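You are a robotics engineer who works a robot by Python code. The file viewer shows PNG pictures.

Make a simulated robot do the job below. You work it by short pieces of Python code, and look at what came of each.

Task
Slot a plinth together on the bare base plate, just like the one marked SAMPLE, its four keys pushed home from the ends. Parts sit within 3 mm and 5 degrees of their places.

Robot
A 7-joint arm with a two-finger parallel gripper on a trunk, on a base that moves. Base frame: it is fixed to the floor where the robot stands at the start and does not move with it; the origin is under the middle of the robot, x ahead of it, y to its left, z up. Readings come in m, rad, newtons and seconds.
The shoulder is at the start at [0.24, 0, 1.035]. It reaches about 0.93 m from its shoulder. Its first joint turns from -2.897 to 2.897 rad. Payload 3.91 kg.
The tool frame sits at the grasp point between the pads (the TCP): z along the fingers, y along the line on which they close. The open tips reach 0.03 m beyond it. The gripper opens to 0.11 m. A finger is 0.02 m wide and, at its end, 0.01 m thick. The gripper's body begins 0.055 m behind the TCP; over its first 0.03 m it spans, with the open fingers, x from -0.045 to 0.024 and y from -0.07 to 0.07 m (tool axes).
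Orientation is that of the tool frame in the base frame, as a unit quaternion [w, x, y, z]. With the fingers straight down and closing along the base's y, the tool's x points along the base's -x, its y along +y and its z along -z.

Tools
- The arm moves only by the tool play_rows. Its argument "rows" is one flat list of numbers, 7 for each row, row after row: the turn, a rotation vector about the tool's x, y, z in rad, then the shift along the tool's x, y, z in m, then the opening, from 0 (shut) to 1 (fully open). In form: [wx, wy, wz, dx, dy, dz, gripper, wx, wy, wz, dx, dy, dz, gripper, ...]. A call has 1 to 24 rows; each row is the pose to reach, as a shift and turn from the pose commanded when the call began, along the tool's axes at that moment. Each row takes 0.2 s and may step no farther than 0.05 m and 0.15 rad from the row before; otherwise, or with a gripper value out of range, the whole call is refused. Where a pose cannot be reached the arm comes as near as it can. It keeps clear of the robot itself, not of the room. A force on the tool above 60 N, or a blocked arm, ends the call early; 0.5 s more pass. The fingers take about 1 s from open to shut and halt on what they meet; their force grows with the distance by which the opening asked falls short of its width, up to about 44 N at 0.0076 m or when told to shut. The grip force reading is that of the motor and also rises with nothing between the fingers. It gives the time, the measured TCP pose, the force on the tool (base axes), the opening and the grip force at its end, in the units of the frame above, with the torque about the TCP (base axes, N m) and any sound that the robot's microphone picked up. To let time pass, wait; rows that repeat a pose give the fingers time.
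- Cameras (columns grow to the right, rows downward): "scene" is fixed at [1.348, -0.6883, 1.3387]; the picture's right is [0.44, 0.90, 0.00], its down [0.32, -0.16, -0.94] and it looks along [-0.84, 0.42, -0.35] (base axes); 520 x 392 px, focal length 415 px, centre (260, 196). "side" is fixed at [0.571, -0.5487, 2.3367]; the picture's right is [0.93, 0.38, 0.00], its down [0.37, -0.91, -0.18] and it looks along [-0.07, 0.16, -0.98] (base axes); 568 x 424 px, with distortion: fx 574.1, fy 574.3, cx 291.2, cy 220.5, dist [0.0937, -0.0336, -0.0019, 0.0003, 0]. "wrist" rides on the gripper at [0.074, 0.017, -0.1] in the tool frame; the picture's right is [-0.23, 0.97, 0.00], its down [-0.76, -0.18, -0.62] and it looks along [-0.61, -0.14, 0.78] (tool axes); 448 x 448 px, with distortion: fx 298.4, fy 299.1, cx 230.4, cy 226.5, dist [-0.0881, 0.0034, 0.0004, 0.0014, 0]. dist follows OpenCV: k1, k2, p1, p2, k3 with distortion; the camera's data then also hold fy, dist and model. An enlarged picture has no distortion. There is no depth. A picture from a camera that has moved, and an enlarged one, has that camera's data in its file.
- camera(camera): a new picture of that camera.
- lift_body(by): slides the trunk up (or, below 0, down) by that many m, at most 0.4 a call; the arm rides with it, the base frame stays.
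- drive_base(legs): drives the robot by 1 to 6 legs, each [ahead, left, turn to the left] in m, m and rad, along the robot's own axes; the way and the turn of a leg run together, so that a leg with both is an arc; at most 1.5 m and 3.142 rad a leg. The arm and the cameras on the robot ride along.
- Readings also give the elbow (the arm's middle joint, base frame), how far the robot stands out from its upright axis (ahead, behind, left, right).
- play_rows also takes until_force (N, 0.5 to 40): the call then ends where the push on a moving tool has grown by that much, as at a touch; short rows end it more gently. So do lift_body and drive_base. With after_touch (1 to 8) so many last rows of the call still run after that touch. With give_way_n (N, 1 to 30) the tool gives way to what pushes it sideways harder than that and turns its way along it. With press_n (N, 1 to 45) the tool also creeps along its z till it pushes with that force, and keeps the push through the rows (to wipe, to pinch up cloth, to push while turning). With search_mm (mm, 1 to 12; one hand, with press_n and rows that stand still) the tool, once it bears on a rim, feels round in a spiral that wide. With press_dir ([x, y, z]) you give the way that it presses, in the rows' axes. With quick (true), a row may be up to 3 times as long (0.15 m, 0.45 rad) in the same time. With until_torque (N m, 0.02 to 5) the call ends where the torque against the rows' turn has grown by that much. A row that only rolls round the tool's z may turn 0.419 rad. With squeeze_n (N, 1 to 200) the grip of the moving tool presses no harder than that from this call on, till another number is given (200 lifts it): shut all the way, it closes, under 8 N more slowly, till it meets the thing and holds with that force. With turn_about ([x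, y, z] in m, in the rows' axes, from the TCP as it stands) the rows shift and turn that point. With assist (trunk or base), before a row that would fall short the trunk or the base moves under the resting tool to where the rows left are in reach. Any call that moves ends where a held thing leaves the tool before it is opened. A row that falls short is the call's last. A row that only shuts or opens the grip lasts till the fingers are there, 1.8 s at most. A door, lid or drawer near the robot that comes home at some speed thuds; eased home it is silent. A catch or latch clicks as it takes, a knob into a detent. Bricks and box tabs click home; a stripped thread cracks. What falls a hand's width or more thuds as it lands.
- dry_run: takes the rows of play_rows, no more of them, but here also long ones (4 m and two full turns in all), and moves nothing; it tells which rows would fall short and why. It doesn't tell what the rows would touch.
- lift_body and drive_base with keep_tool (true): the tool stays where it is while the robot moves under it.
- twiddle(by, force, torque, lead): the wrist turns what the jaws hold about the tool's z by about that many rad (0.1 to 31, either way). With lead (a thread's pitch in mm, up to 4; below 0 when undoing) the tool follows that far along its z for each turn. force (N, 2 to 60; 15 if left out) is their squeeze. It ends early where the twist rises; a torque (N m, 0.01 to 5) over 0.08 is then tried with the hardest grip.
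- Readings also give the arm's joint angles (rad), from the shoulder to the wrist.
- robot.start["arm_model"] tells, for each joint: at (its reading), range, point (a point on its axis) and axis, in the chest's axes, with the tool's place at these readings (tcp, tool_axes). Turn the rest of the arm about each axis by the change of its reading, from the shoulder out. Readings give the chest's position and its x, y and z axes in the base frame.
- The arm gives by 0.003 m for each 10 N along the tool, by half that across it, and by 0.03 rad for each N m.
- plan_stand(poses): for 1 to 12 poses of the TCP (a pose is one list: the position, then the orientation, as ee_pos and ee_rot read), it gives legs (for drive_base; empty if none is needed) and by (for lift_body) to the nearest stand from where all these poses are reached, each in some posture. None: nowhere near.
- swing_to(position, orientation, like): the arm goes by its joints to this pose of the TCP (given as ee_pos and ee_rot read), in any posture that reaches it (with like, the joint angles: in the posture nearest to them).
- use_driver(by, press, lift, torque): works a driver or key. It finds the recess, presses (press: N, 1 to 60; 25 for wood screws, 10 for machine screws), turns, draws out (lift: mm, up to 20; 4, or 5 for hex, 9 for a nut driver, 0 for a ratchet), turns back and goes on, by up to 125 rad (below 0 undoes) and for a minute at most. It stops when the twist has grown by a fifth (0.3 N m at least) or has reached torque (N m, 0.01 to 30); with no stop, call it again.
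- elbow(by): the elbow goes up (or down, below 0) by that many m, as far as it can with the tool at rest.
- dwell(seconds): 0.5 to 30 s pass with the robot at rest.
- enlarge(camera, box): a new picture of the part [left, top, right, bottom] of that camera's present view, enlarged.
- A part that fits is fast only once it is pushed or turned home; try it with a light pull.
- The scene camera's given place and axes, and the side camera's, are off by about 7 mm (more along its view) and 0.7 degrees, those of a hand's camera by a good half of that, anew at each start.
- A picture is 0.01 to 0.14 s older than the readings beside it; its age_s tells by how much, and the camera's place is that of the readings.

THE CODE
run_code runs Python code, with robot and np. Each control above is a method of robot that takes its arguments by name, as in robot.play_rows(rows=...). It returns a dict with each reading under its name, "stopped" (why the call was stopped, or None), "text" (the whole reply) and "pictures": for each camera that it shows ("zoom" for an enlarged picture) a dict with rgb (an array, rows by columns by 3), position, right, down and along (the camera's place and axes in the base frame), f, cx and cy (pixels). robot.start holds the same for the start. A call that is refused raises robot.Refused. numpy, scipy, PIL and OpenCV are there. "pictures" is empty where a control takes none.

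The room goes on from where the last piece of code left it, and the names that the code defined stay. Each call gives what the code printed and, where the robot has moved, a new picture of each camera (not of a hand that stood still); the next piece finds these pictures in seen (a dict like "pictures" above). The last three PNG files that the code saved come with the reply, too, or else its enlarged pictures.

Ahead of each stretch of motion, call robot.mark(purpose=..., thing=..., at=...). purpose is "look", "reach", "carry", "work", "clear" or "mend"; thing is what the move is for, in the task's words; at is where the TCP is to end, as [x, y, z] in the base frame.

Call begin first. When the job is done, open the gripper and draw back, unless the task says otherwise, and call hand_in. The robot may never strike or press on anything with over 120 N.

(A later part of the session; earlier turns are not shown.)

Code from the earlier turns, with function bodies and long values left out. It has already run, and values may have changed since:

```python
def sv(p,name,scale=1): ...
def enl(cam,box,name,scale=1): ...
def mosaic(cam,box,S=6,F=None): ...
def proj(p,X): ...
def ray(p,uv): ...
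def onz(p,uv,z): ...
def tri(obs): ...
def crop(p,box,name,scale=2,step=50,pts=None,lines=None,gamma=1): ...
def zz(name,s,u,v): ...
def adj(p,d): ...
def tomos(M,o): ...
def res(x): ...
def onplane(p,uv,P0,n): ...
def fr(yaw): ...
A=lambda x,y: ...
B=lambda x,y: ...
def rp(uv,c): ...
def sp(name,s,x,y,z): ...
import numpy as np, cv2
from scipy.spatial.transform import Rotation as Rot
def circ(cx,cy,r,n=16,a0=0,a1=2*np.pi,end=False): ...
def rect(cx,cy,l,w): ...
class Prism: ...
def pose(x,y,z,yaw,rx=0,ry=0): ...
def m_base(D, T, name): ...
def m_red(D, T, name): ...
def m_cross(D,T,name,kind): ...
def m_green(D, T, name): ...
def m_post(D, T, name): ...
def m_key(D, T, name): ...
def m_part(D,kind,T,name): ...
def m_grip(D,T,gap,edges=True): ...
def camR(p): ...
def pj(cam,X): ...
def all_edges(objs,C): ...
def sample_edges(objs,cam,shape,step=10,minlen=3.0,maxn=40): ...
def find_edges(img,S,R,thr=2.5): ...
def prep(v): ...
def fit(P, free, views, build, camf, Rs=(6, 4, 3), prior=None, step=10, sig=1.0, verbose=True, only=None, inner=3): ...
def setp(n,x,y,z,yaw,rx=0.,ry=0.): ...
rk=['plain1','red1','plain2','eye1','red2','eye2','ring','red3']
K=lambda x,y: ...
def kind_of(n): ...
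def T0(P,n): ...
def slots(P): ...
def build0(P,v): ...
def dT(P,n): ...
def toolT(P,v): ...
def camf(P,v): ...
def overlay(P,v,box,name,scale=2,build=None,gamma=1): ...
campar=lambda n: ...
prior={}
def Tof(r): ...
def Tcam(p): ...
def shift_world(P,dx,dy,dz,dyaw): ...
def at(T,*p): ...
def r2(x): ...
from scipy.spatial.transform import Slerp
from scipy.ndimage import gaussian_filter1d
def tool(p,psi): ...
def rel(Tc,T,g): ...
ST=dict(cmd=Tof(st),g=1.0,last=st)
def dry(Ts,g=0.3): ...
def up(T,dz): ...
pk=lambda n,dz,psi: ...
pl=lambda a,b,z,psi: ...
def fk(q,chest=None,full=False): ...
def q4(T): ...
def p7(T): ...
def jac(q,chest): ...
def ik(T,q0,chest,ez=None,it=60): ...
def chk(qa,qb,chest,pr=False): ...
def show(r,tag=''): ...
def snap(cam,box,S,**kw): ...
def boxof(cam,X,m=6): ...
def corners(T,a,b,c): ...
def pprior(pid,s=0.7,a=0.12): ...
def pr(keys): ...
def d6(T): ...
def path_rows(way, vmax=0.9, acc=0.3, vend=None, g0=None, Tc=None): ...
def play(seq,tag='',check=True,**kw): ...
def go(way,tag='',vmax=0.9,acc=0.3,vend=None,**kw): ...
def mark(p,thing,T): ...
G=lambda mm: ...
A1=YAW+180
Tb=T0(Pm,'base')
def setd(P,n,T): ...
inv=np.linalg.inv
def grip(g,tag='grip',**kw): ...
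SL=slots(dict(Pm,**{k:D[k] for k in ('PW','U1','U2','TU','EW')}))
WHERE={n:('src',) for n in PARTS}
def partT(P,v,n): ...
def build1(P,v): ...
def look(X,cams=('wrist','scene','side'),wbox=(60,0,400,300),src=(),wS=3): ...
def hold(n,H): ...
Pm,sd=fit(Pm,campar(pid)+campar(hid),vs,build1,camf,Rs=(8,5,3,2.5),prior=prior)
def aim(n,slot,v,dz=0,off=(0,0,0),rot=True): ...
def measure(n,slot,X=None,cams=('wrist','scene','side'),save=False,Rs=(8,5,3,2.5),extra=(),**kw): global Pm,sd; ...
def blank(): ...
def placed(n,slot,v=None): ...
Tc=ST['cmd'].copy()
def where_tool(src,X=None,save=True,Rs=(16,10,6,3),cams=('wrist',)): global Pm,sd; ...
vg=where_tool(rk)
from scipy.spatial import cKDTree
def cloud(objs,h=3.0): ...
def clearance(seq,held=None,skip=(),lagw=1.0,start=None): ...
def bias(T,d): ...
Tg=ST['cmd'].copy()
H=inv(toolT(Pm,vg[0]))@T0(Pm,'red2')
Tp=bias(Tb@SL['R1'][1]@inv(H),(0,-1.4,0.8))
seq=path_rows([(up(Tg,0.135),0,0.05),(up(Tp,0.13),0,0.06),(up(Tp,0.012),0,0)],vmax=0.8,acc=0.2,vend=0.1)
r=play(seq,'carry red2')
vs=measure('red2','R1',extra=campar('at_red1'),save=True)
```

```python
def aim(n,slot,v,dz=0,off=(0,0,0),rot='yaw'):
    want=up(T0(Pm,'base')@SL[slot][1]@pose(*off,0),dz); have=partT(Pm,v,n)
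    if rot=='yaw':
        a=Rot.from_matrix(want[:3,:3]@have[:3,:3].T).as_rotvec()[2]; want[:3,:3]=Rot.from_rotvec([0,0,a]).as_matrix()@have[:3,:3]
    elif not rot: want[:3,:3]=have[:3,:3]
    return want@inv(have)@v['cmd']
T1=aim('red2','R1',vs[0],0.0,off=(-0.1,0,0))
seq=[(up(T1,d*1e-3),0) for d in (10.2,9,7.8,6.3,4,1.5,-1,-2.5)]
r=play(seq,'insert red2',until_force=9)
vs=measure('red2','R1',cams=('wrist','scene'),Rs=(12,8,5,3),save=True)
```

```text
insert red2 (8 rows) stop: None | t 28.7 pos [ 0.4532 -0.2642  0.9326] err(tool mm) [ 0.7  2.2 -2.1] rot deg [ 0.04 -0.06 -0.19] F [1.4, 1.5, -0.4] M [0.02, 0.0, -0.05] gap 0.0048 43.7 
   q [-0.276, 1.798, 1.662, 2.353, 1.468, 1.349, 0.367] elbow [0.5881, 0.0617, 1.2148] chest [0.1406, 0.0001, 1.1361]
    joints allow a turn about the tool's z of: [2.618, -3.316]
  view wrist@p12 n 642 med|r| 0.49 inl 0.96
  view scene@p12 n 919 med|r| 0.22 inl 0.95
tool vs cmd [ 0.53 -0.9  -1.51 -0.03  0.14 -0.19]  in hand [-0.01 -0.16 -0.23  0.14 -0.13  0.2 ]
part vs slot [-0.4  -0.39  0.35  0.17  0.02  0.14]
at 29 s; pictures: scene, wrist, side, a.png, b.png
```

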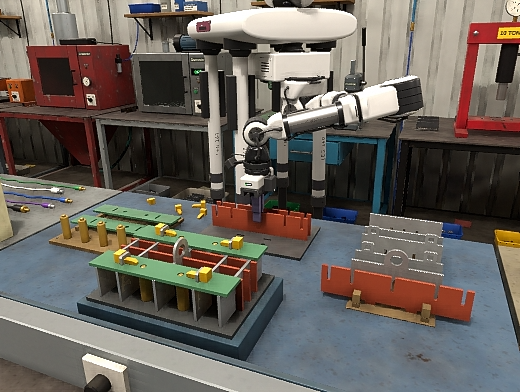

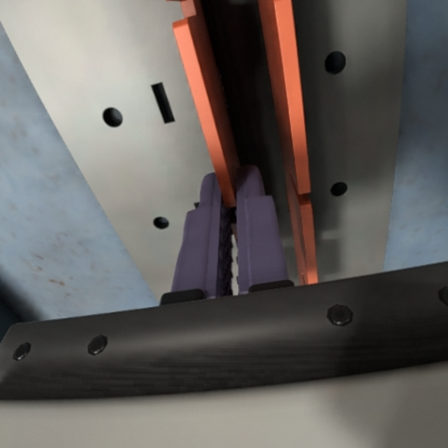

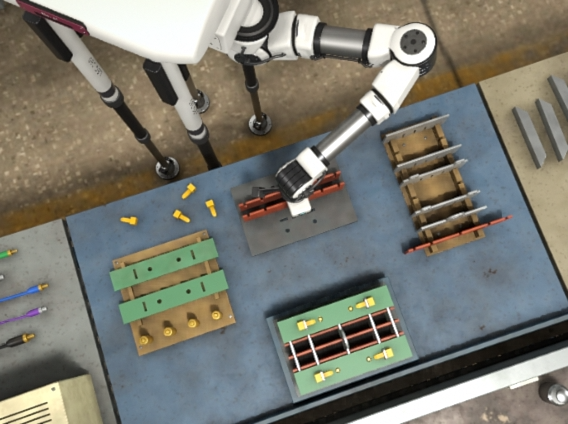

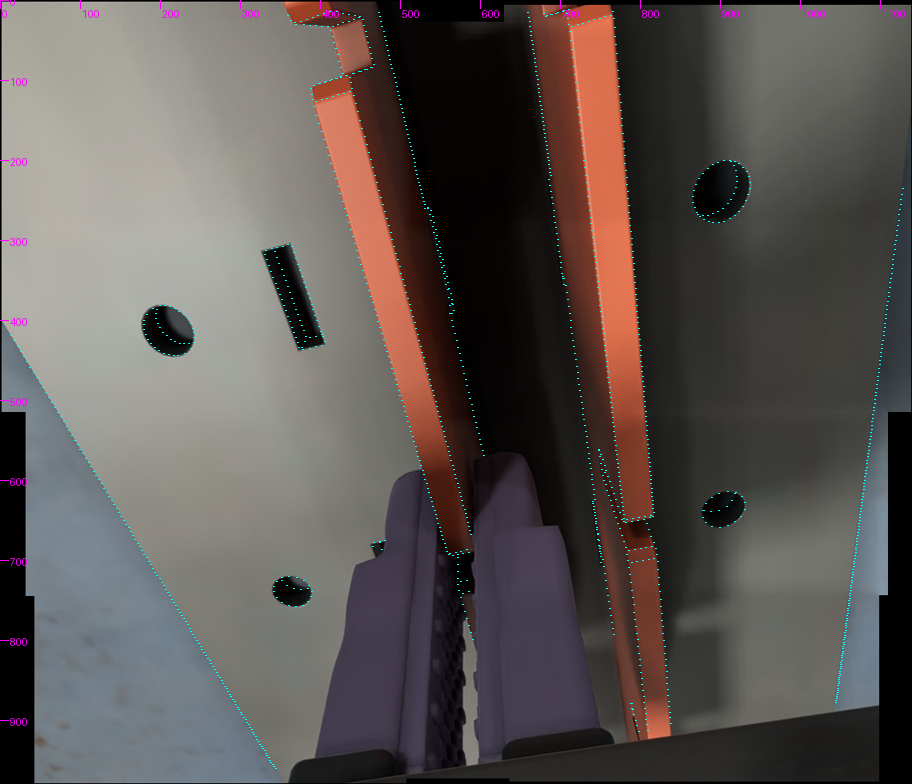

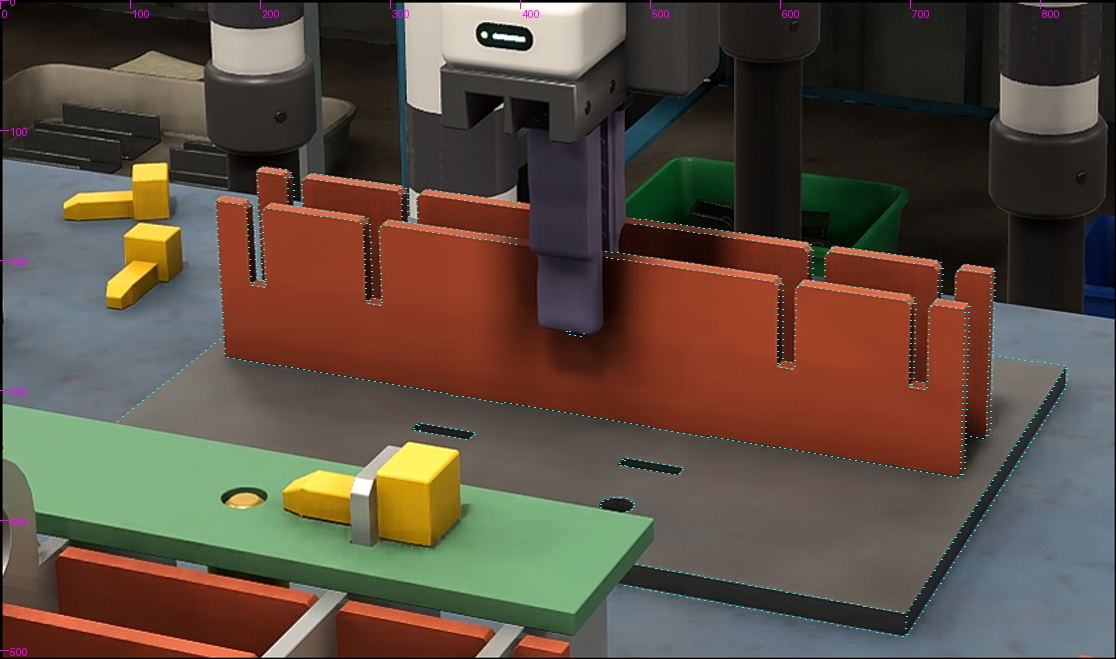

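```python
placed('red2','R1',vs[0])
Tc=ST['cmd'].copy(); Tg=pk('red3',0.065,A1)
seq=path_rows([(up(Tc,0.10),G(20),0.05),(up(Tg,0.095),G(22),0.04),(Tg,G(22),0)],vmax=0.85,acc=0.25,vend=0.12,g0=G(20))
clearance(seq)
mark('clear','second red long plate',up(Tc,0.05))
r=grip(G(20),'open')
mark('reach','third red long plate',Tg)
r=play(seq,'to red3')
vg=where_tool(rk)
```

```text
clearance hand [5, 5, 7, 34, 60, 60, 60, 60, 60, 60, 53, 49, 37, 21, 16, 10, 9, 9, 9, 9]
open (1 rows) stop: None | t 29.7 pos [ 0.4533 -0.2643  0.9326] err(tool mm) [ 0.7  2.  -2.1] rot deg [ 0.04 -0.06 -0.29] F [-0.8, 0.0, -0.1] M [-0.01, 0.0, 0.04] gap 0.0201 0.3 
   q [-0.276, 1.798, 1.66, 2.353, 1.468, 1.349, 0.367] elbow [0.5881, 0.0617, 1.2148] chest [0.1407, 0.0001, 1.1361]
    mean force: [-0.3, 0.33, -2.0] / joints allow a turn about the tool's z of: [2.618, -3.316]
to red3 (19 rows) stop: None | t 34.1 pos [ 0.8675 -0.1898  0.9351] err(tool mm) [-0.  -1.1  0.5] rot deg [-0.11 -0.04  0.15] F [0.0, -0.3, 0.5] M [-0.01, -0.03, -0.03] gap 0.0222 0.0 
   q [-0.239, 1.634, 1.663, 1.072, 1.471, 1.524, 1.595] elbow [0.5978, 0.0502, 1.1548] chest [0.1406, 0.0001, 1.136]
    joints allow a turn about the tool's z of: [1.396, -4.538]
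  view wrist@p14 n 745 med|r| 0.43 inl 0.97
tool vs cmd [-0.9   0.02  1.09 -0.29  0.02  0.17]
at 34 s; pictures: scene, wrist, side, a.png
```

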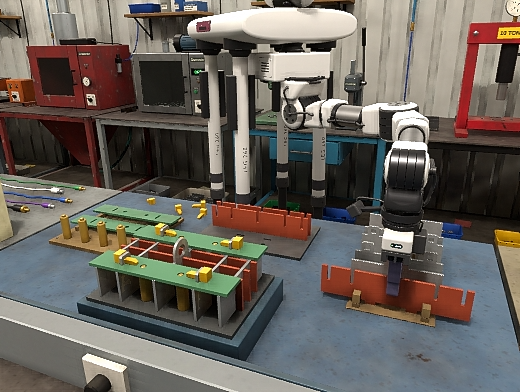

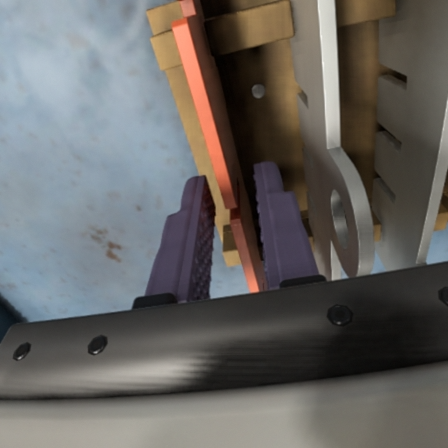

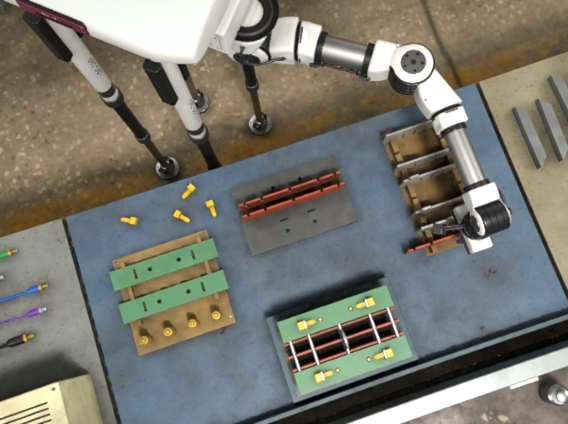

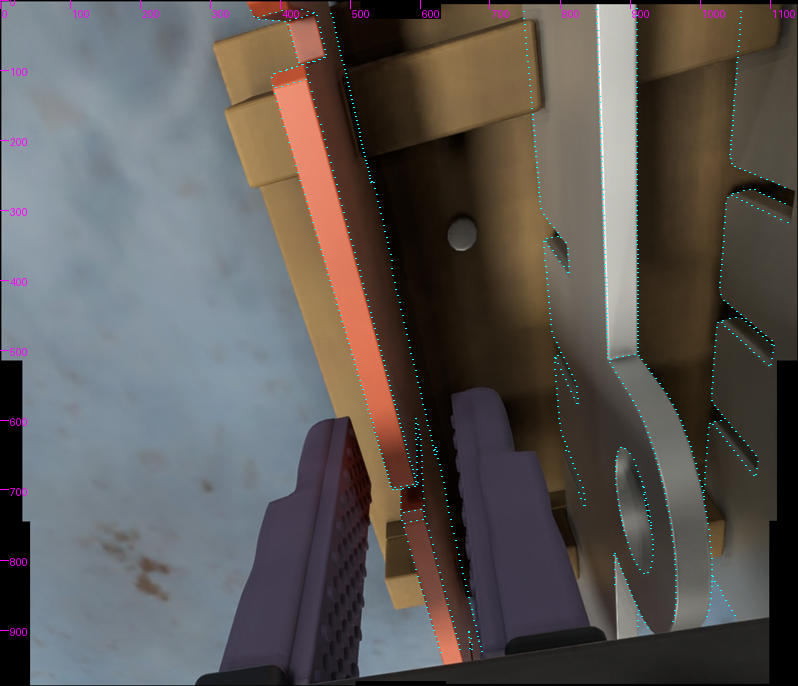

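```python
def inhand(n,v,Tnom):
    H=inv(toolT(Pm,v))@T0(Pm,n); H0=inv(Tnom)@T0(Pm,n)
    H[1,3]=H0[1,3]; H[:3,:3]=H0[:3,:3]@Rot.from_euler('z',0.15,degrees=True).as_matrix(); return H
Tg=ST['cmd'].copy(); H=inhand('red3',vg[0],Tg)
hid=hold('red3',H)
Tp=bias(Tb@SL['R2'][1]@pose(-0.4,0,0,0)@inv(H),(0.3,-0.8,1.0))
seq=path_rows([(up(Tg,0.14),0,0.04),(up(Tp,0.125),0,0.06),(up(Tp,0.012),0,0)],vmax=0.85,acc=0.22,vend=0.11,g0=0)
r=grip(0.0); assert 0.003<r['finger_gap']<0.007
clearance(seq,'red3')
```

```text
grip (1 rows) stop: None | t 35.1 pos [ 0.8676 -0.1899  0.935 ] err(tool mm) [-0.  -1.3  0.6] rot deg [-0.25  0.03  0.26] F [0.5, -0.6, -0.7] M [-0.05, 0.0, -0.02] gap 0.0049 43.9 
   q [-0.239, 1.634, 1.663, 1.072, 1.471, 1.524, 1.597] elbow [0.5978, 0.0502, 1.1548] chest [0.1406, 0.0001, 1.136]
    mean force: [0.13, -0.23, 0.22] / joints allow a turn about the tool's z of: [1.396, -4.538]
 clearance part [36, 36, 36, 36, 35, 36, 35, 40, 40, 48, 49, 55, 60, 60, 54, 32, 23, 23, 21, 12, 7, 6]
 clearance hand [18, 18, 18, 26, 36, 60, 60, 60, 60, 60, 60, 60, 60, 60, 60, 60, 40, 22, 13, 13, 13, 13]
at 35 s; pictures: scene, wrist, side
```

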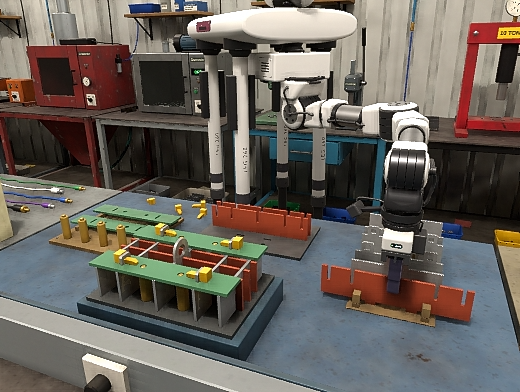

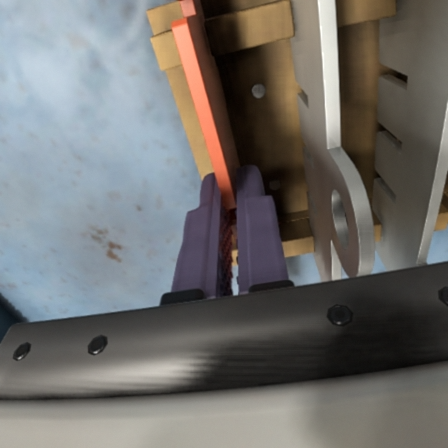

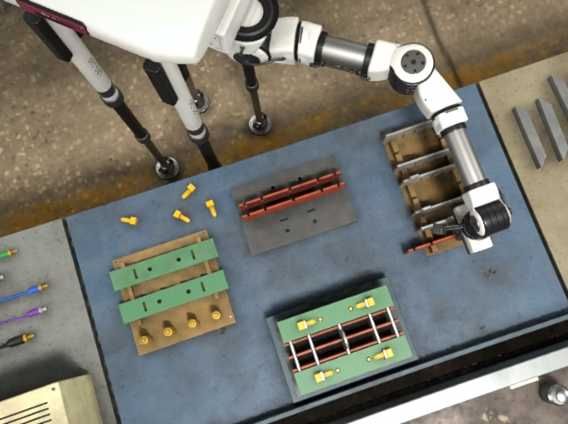

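```python
mark('carry','third red long plate',Tp)
r=play(seq,'carry red3')
vs=measure('red3','R2',extra=campar('at_red2')+campar('at_red1'),save=False)
pr(campar('at_red1')); pr(campar('at_red2'))
overlay(Pm,vs[0],None,'a.png',0.7,build=build1)
```

```text
carry red3 (21 rows) stop: None | t 39.6 pos [ 0.4757 -0.2875  0.9426] err(tool mm) [-0.9 -0.5  0.5] rot deg [ 0.07  0.15 -0.11] F [-0.2, -0.4, -5.7] M [0.03, -0.01, 0.01] gap 0.0049 43.6 
   q [-0.239, 1.822, 1.655, 2.26, 1.428, 1.346, 0.428] elbow [0.5899, 0.0468, 1.2238] chest [0.1409, -0.0001, 1.136]
    joints allow a turn about the tool's z of: [2.443, -3.491]
  view wrist@p16 n 820 med|r| 0.31 inl 0.97
  view scene@p16 n 1131 med|r| 0.22 inl 0.95
  view side@p16 n 954 med|r| 0.18 inl 0.97
tool vs cmd [-0.91 -1.58  1.14  0.07  0.19 -0.07]  in hand [-0.01 -0.14 -0.21  0.05 -0.07  0.12]
part vs slot [ 0.58 -1.   11.66 -0.02  0.13  0.2 ]
at_red1.0 -0.35(0.09), at_red1.1 -0.22(0.08), at_red1.2 0.44(0.09), at_red1.3 -0.04(0.09), at_red1.4 -0.01(0.06), at_red1.5 0.17(0.04)
at_red2.0 -0.33(0.09), at_red2.1 -0.24(0.08), at_red2.2 0.49(0.09), at_red2.3 0.01(0.09), at_red2.4 -0.01(0.06), at_red2.5 0.15(0.04)
at 40 s; pictures: scene, wrist, side, a.png
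```

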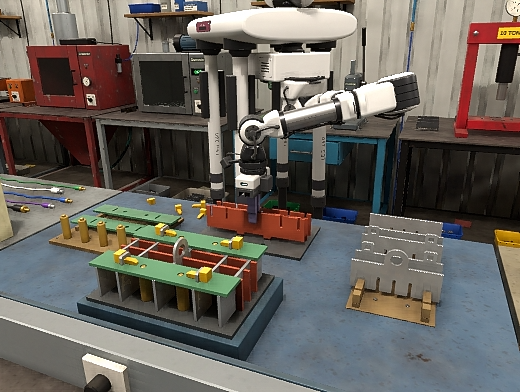

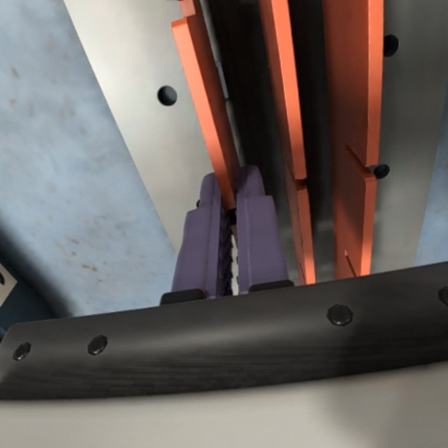

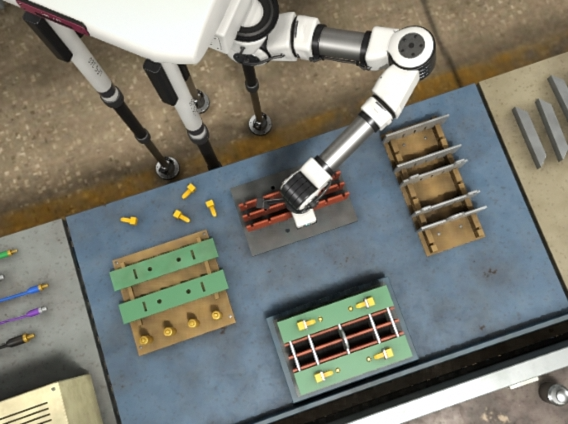

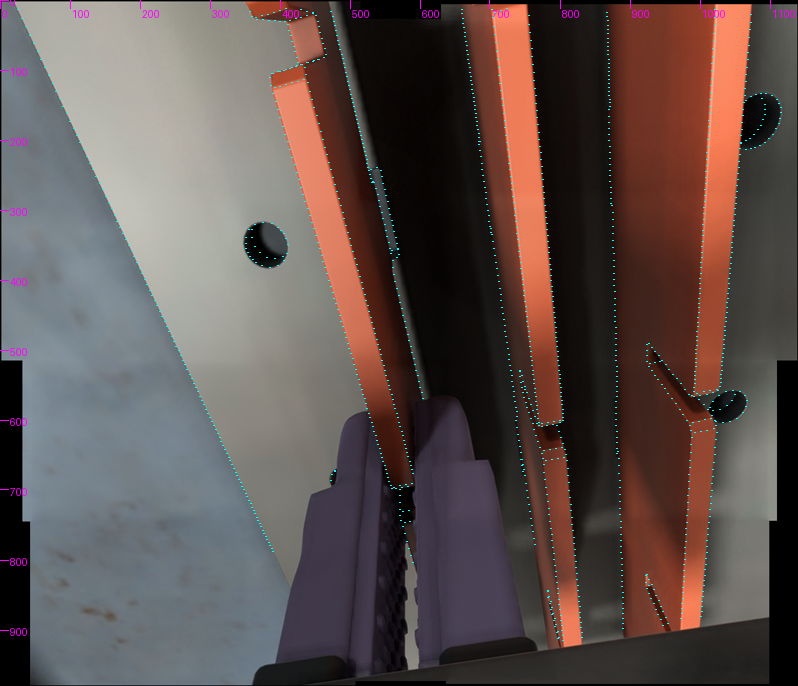

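```python
T1=aim('red3','R2',vs[0],0.0,off=(-0.1,-0.15,0),rot=False)
seq=[(up(T1,d*1e-3),0) for d in (10.6,9.3,8,6.4,4,1.5,-1,-2.5)]
r=play(seq,'insert red3',until_force=9)
vs=measure('red3','R2',cams=('wrist','scene'),Rs=(12,8,5,3),save=True)
```

```text
insert red3 (8 rows) stop: None | t 41.4 pos [ 0.4748 -0.2882  0.9318] err(tool mm) [-0.5 -1.3 -2.9] rot deg [ 0.36  0.01 -0.11] F [0.8, -0.3, 2.4] M [-0.03, -0.06, -0.05] gap 0.0049 44.0 
   q [-0.232, 1.81, 1.684, 2.265, 1.459, 1.332, 0.415] elbow [0.5862, 0.0452, 1.2176] chest [0.1407, 0.0002, 1.1362]
    joints allow a turn about the tool's z of: [2.443, -3.491]
  view wrist@p17 n 788 med|r| 0.41 inl 0.96
  view scene@p17 n 1154 med|r| 0.24 inl 0.95
tool vs cmd [-0.47 -1.48 -1.73  0.25  0.12 -0.04]  in hand [ 0.04 -0.17 -0.19 -0.01 -0.1   0.16]
part vs slot [-0.41 -0.27  0.39 -0.25  0.02  0.2 ]
at 41 s; pictures: scene, wrist, side, a.png, b.png
```

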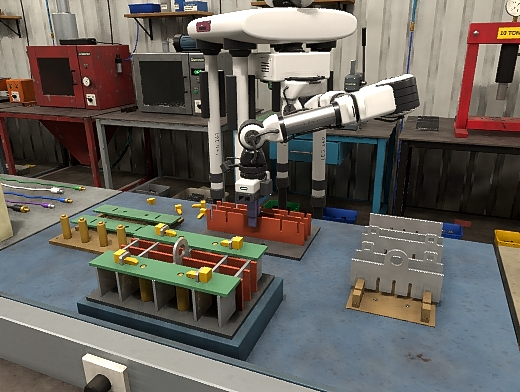

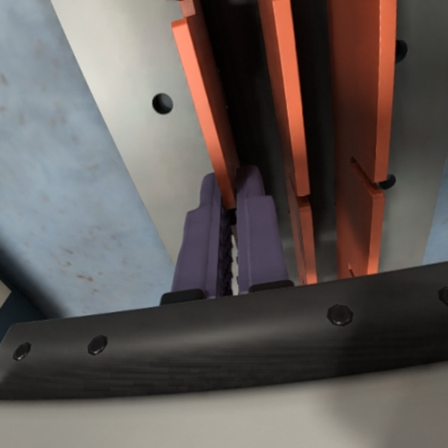

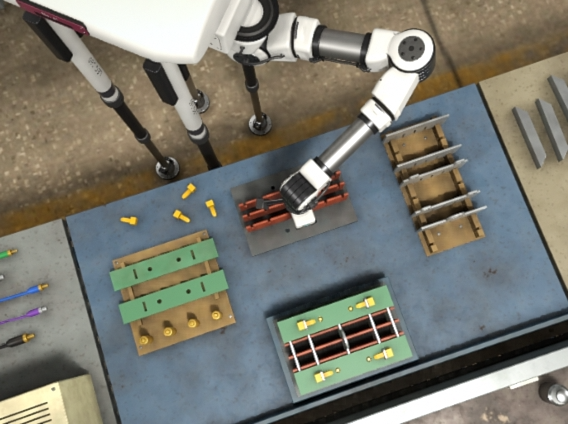

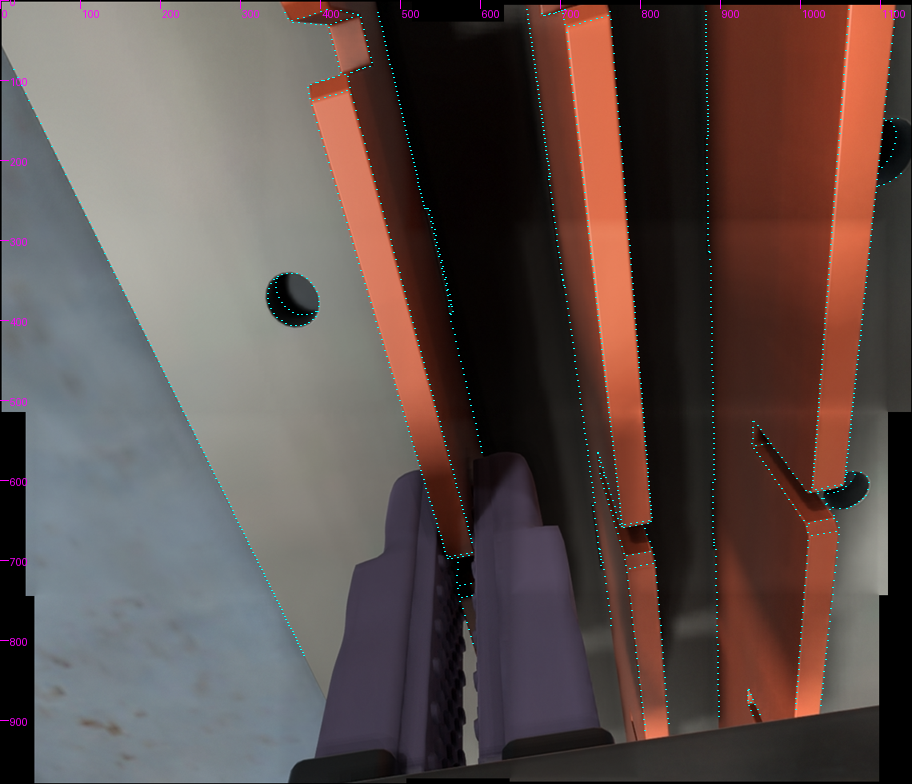

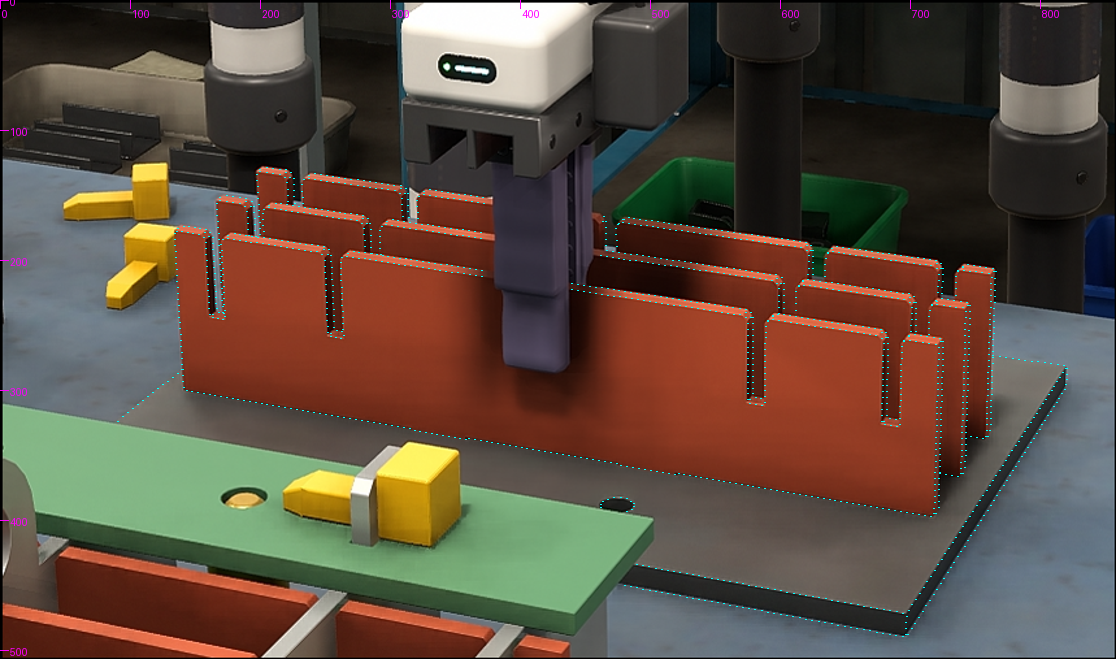

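```python
placed('red3','R2',vs[0])
def cross_grasp(n): return tool(at(T0(Pm,n),15,0,70),A1)
Tc=ST['cmd'].copy(); Tg=bias(cross_grasp('ring'),(-0.6,0,0.3))
seq=path_rows([(up(Tc,0.105),G(20),0.05),(up(Tg,0.095),G(22),0.03),(Tg,G(22),0)],vmax=0.85,acc=0.25,vend=0.12,g0=G(20))
clearance(seq)
mark('clear','third red long plate',up(Tc,0.05))
r=grip(G(20),'open')
mark('reach','grey cross plate with the ring',Tg)
r=play(seq,'to ring')
vg=where_tool(rk)
print('tool vs ideal',d6(inv(cross_grasp('ring'))@toolT(Pm,vg[0])))
```

```text
clearance hand [3, 4, 4, 31, 60, 60, 60, 60, 60, 60, 54, 52, 37, 23, 8, 9, 9, 9, 9, 9]
open (1 rows) stop: None | t 42.6 pos [ 0.4747 -0.2881  0.9318] err(tool mm) [-0.5 -1.1 -2.9] rot deg [ 0.21  0.08 -0.11] F [0.4, 0.1, 0.2] M [0.02, 0.0, -0.01] gap 0.02 0.1 
   q [-0.232, 1.81, 1.684, 2.265, 1.459, 1.33, 0.415] elbow [0.5889, 0.0479, 1.2194] chest [0.1406, 0.0001, 1.1361]
    mean force: [-0.14, 0.2, -1.57] / joints allow a turn about the tool's z of: [2.443, -3.491]
to ring (19 rows) stop: None | t 46.7 pos [ 0.8494 -0.147   0.9406] err(tool mm) [-0.3  1.   0.3] rot deg [-0.28 -0.23  0.15] F [0.1, -0.4, 0.0] M [0.0, 0.01, -0.02] gap 0.0218 0.0 
   q [-0.377, 1.658, 1.665, 1.236, 1.461, 1.515, 1.569] elbow [0.5869, 0.0991, 1.1639] chest [0.1406, 0.0001, 1.136]
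    joints allow a turn about the tool's z of: [1.396, -4.538]
  view wrist@p19 n 572 med|r| 0.42 inl 0.92
tool vs cmd [-1.14  0.75  0.54 -0.29 -0.12  0.15]
tool vs ideal [-0.54  0.75  0.24 -0.29 -0.12  0.15]
at 47 s; pictures: scene, wrist, side, a.png
```

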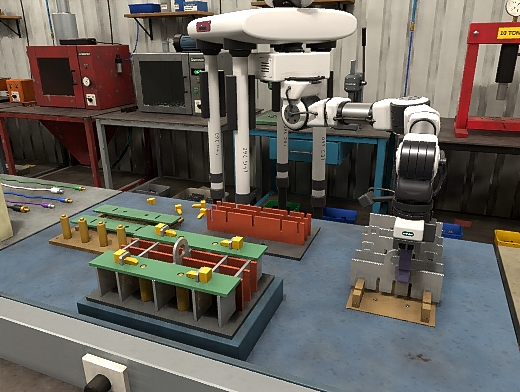

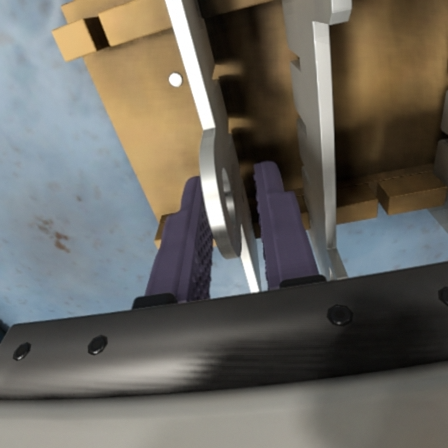

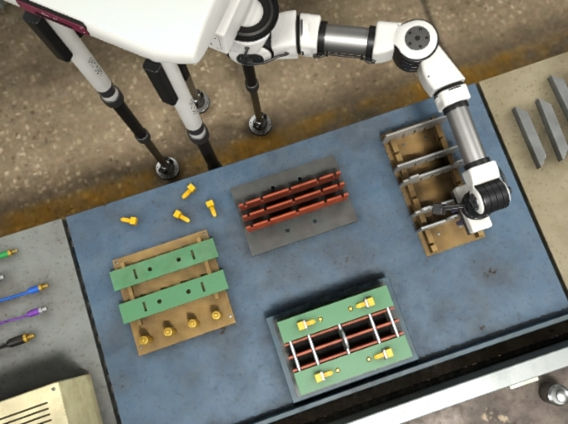

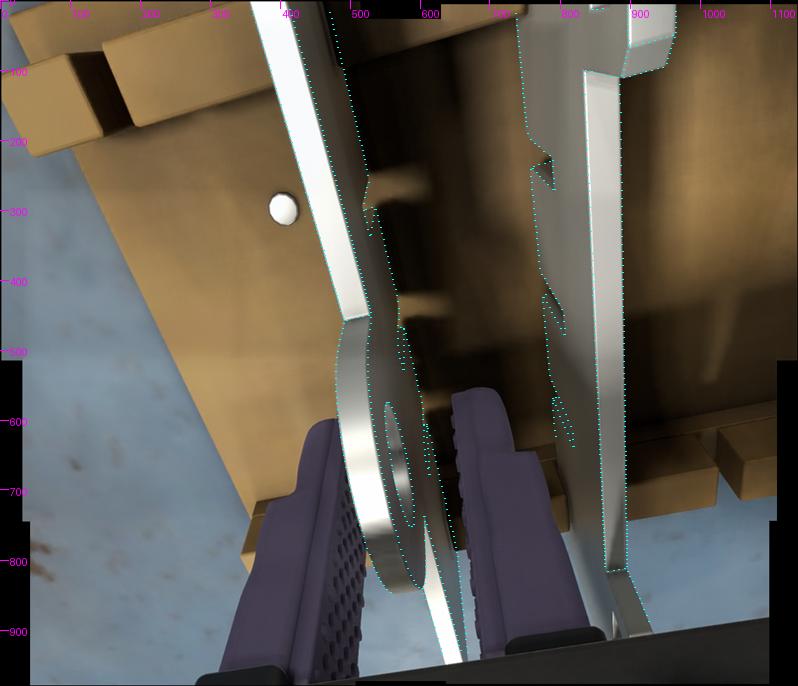

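```python
def carry_cross(n,slot,label,b=(0,0,0.6),lift=0.125,run=True):
    global Tg,Tp,H,seq
    Tg=ST['cmd'].copy(); H=inhand(n,vg[0],cross_grasp(n))
    r=grip(0.0); assert 0.003<r['finger_gap']<0.007
    hold(n,H)
    Tp=bias(Tb@pose(-0.35,-0.25,0,0.15)@SL[slot][1]@inv(H),b)
    seq=path_rows([(up(Tg,lift),0,0.04),(up(Tp,max(lift,0.125)),0,0.04),(up(Tp,0.066),0,0)],vmax=0.85,acc=0.22,vend=0.11,g0=0)
    clearance(seq,n)
    if run:
        mark('carry',label,Tp); play(seq,'carry '+n)
carry_cross('ring','C2','grey cross plate with the ring',b=(0,0,0.6),run=False)
print(robot.dry_run(rows=[float(x) for T,g in seq for x in rel(ST['cmd'],T,g)])['text'], len(seq))
```

```text
grip (1 rows) stop: None | t 47.5 pos [ 0.8495 -0.1472  0.9407] err(tool mm) [-0.3  0.7  0.2] rot deg [-0.13 -0.3   0.15] F [0.2, 0.7, 1.0] M [-0.01, -0.04, -0.02] gap 0.0049 43.5 
   q [-0.377, 1.658, 1.665, 1.237, 1.461, 1.515, 1.571] elbow [0.5869, 0.0991, 1.1639] chest [0.1406, 0.0001, 1.136]
    mean force: [0.07, -0.51, -0.18] / joints allow a turn about the tool's z of: [1.396, -4.538]
 clearance part [36, 36, 36, 36, 35, 43, 43, 42, 42, 42, 45, 60, 60, 60, 60, 60, 60, 60, 52, 37, 23, 13, 8, 7]
 clearance hand [21, 26, 27, 38, 60, 60, 60, 60, 60, 60, 60, 60, 60, 60, 60, 60, 60, 60, 60, 60, 60, 53, 47, 47]
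every row is in reach 23
at 48 s; pictures: scene, wrist, side
```

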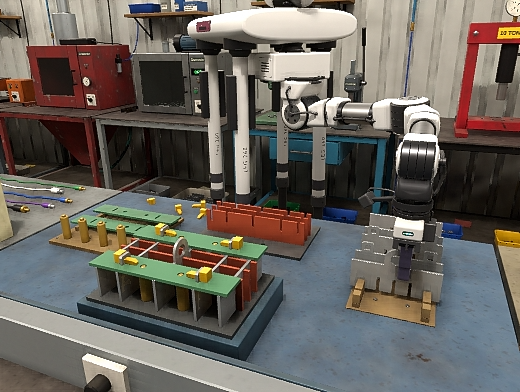

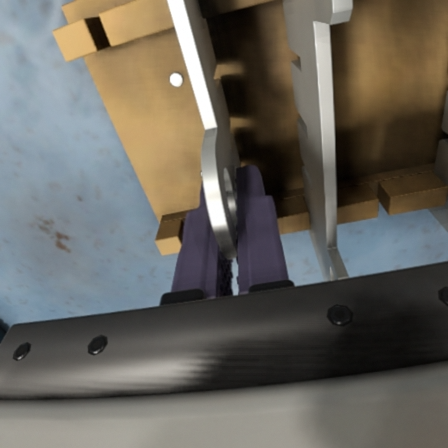

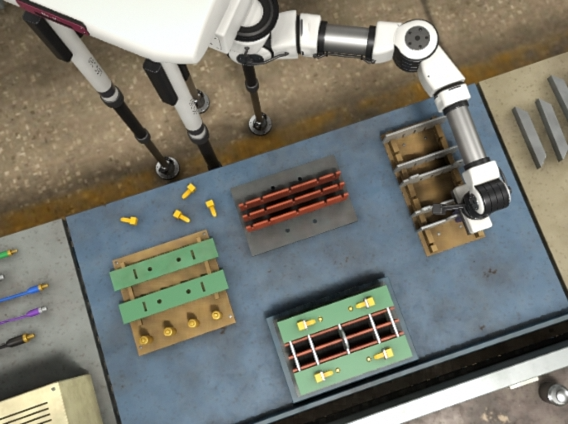

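```python
mark('carry','grey cross plate with the ring',Tp); r=play(seq,'carry ring')
XB=corners(Tb,(-145,145),(-95,95),(0,130))
vs=measure('ring','C2',X=XB,extra=campar('at_red3'),save=True,Rs=(12,8,5,3))
pr(campar('at_red3'))
```

```text
carry ring (23 rows) stop: None | t 52.4 pos [ 0.4642 -0.278   1.0027] err(tool mm) [ 1.  -0.3 -0.2] rot deg [ 0.06 -0.15 -0.1 ] F [0.2, -0.4, -4.3] M [-0.03, -0.07, 0.0] gap 0.0049 43.6 
   q [-0.272, 1.744, 1.428, 2.281, 1.349, 1.562, 1.967] elbow [0.5913, 0.0622, 1.2028] chest [0.1408, -0.0, 1.136]
    joints allow a turn about the tool's z of: [1.047, -5.061]
  view wrist@p21 n 1514 med|r| 0.30 inl 0.99
  view scene@p21 n 1429 med|r| 0.24 inl 0.96
  view side@p21 n 1019 med|r| 0.16 inl 0.99
tool vs cmd [-0.63  0.13  0.14  0.03 -0.18 -0.09]  in hand [ 0.23 -0.16 -0.05  0.01  0.13  0.2 ]
part vs slot [ 1.33 -0.45 66.36 -0.02 -0.05  0.43]
at_red3.0 -0.38(0.06), at_red3.1 -0.04(0.06), at_red3.2 0.35(0.06), at_red3.3 0.01(0.08), at_red3.4 -0.01(0.04), at_red3.5 0.12(0.02)
at 52 s; pictures: scene, wrist, side, a.png, b.png, c.png
```

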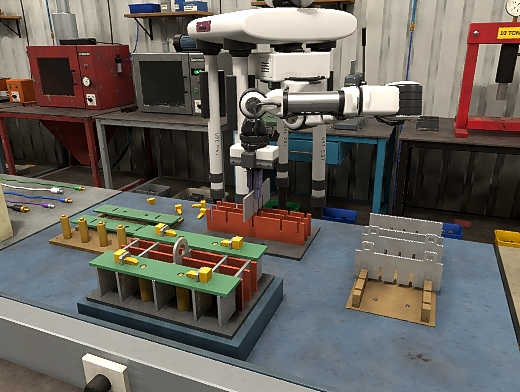

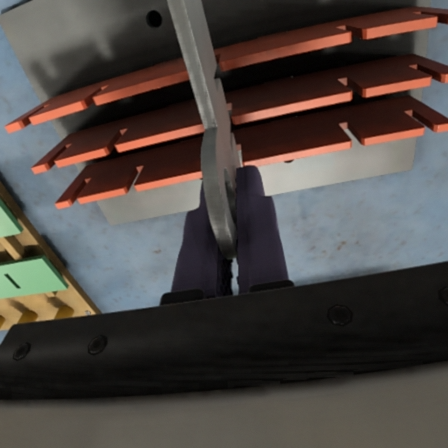

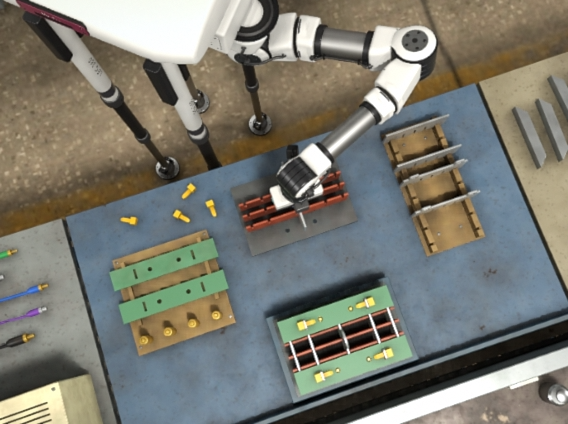

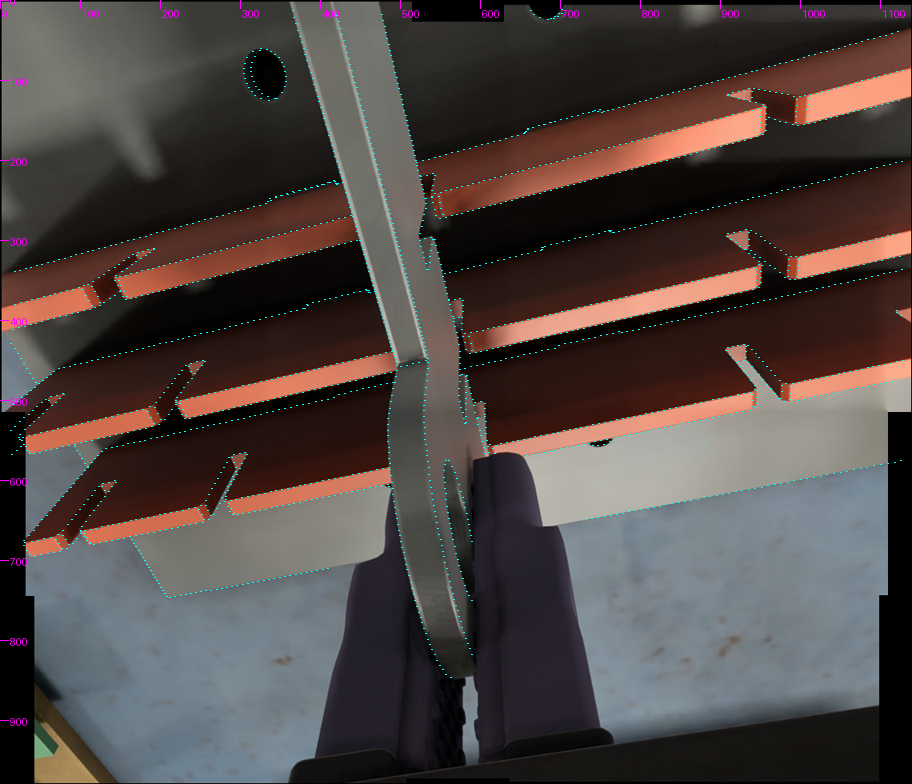

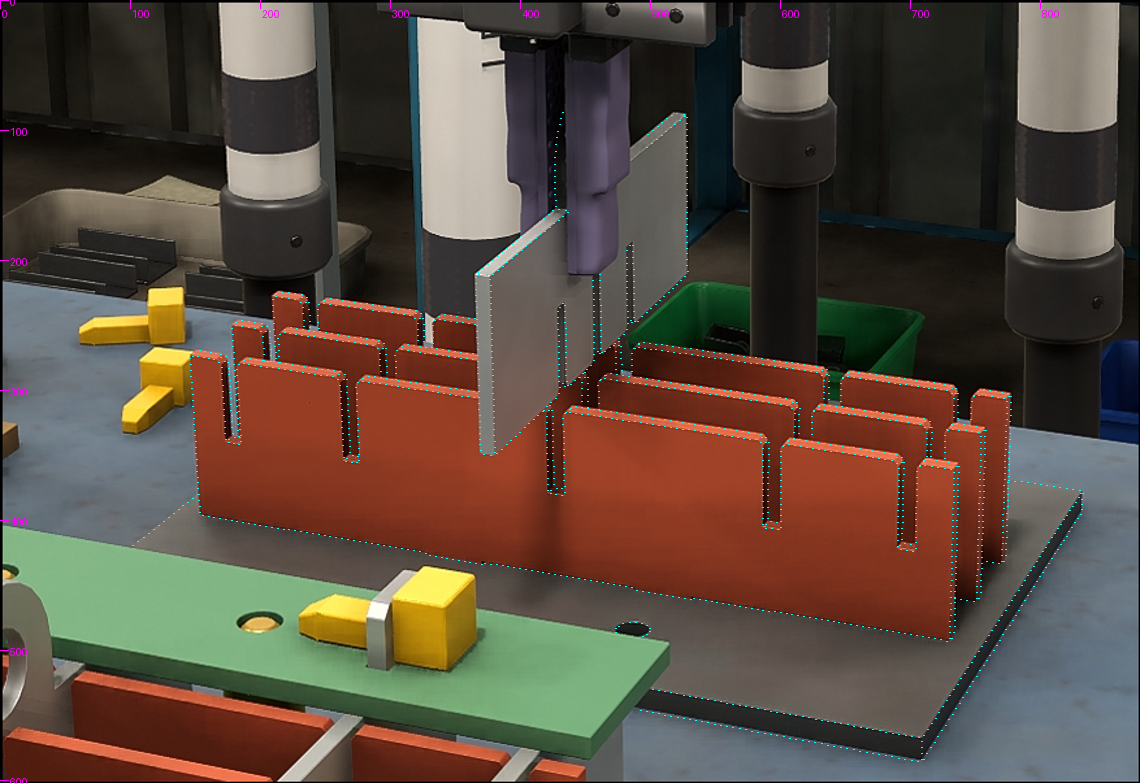

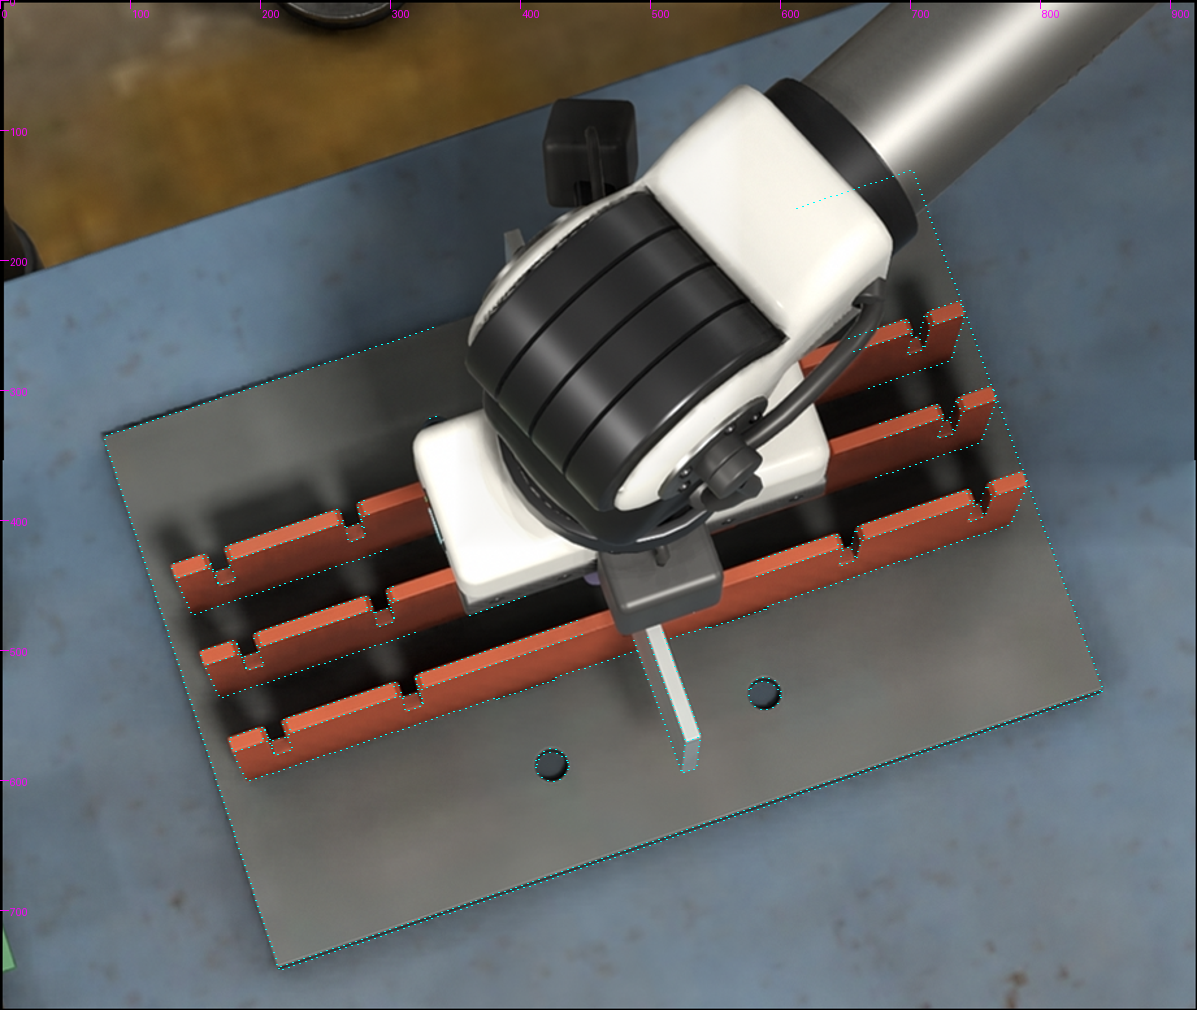

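```python
OFFC=(0.15,-0.38,0)
T1=aim('ring','C2',vs[0],0.0,off=OFFC)
seq=[(up(T1,d*1e-3),0) for d in (65,62.5,59.5,55.5,51,46,41,37,34.5,33.5)]
r=play(seq,'lower ring',until_force=7)
vs=measure('ring','C2',X=XB,cams=('wrist','scene'),Rs=(12,8,5,3),save=True)
```

```text
lower ring (10 rows) stop: None | t 54.9 pos [ 0.464  -0.2774  0.9701] err(tool mm) [ 0.4 -0.  -0.5] rot deg [ 0.1  -0.05 -0.02] F [0.1, -0.6, -3.7] M [-0.04, -0.04, 0.02] gap 0.0049 43.9 
   q [-0.269, 1.707, 1.511, 2.302, 1.433, 1.52, 1.965] elbow [0.5911, 0.0591, 1.1858] chest [0.1408, -0.0, 1.136]
    joints allow a turn about the tool's z of: [1.047, -5.061]
  view wrist@p22 n 1315 med|r| 0.38 inl 0.98
  view scene@p22 n 1342 med|r| 0.22 inl 0.95
tool vs cmd [-1.14  0.32  0.8  -0.   -0.28 -0.02]  in hand [ 0.07 -0.17 -0.1   0.02  0.23  0.16]
part vs slot [ 0.62 -0.14 32.76  0.02 -0.05 -0.1 ]
at 55 s; pictures: scene, wrist, side, a.png, b.png
```

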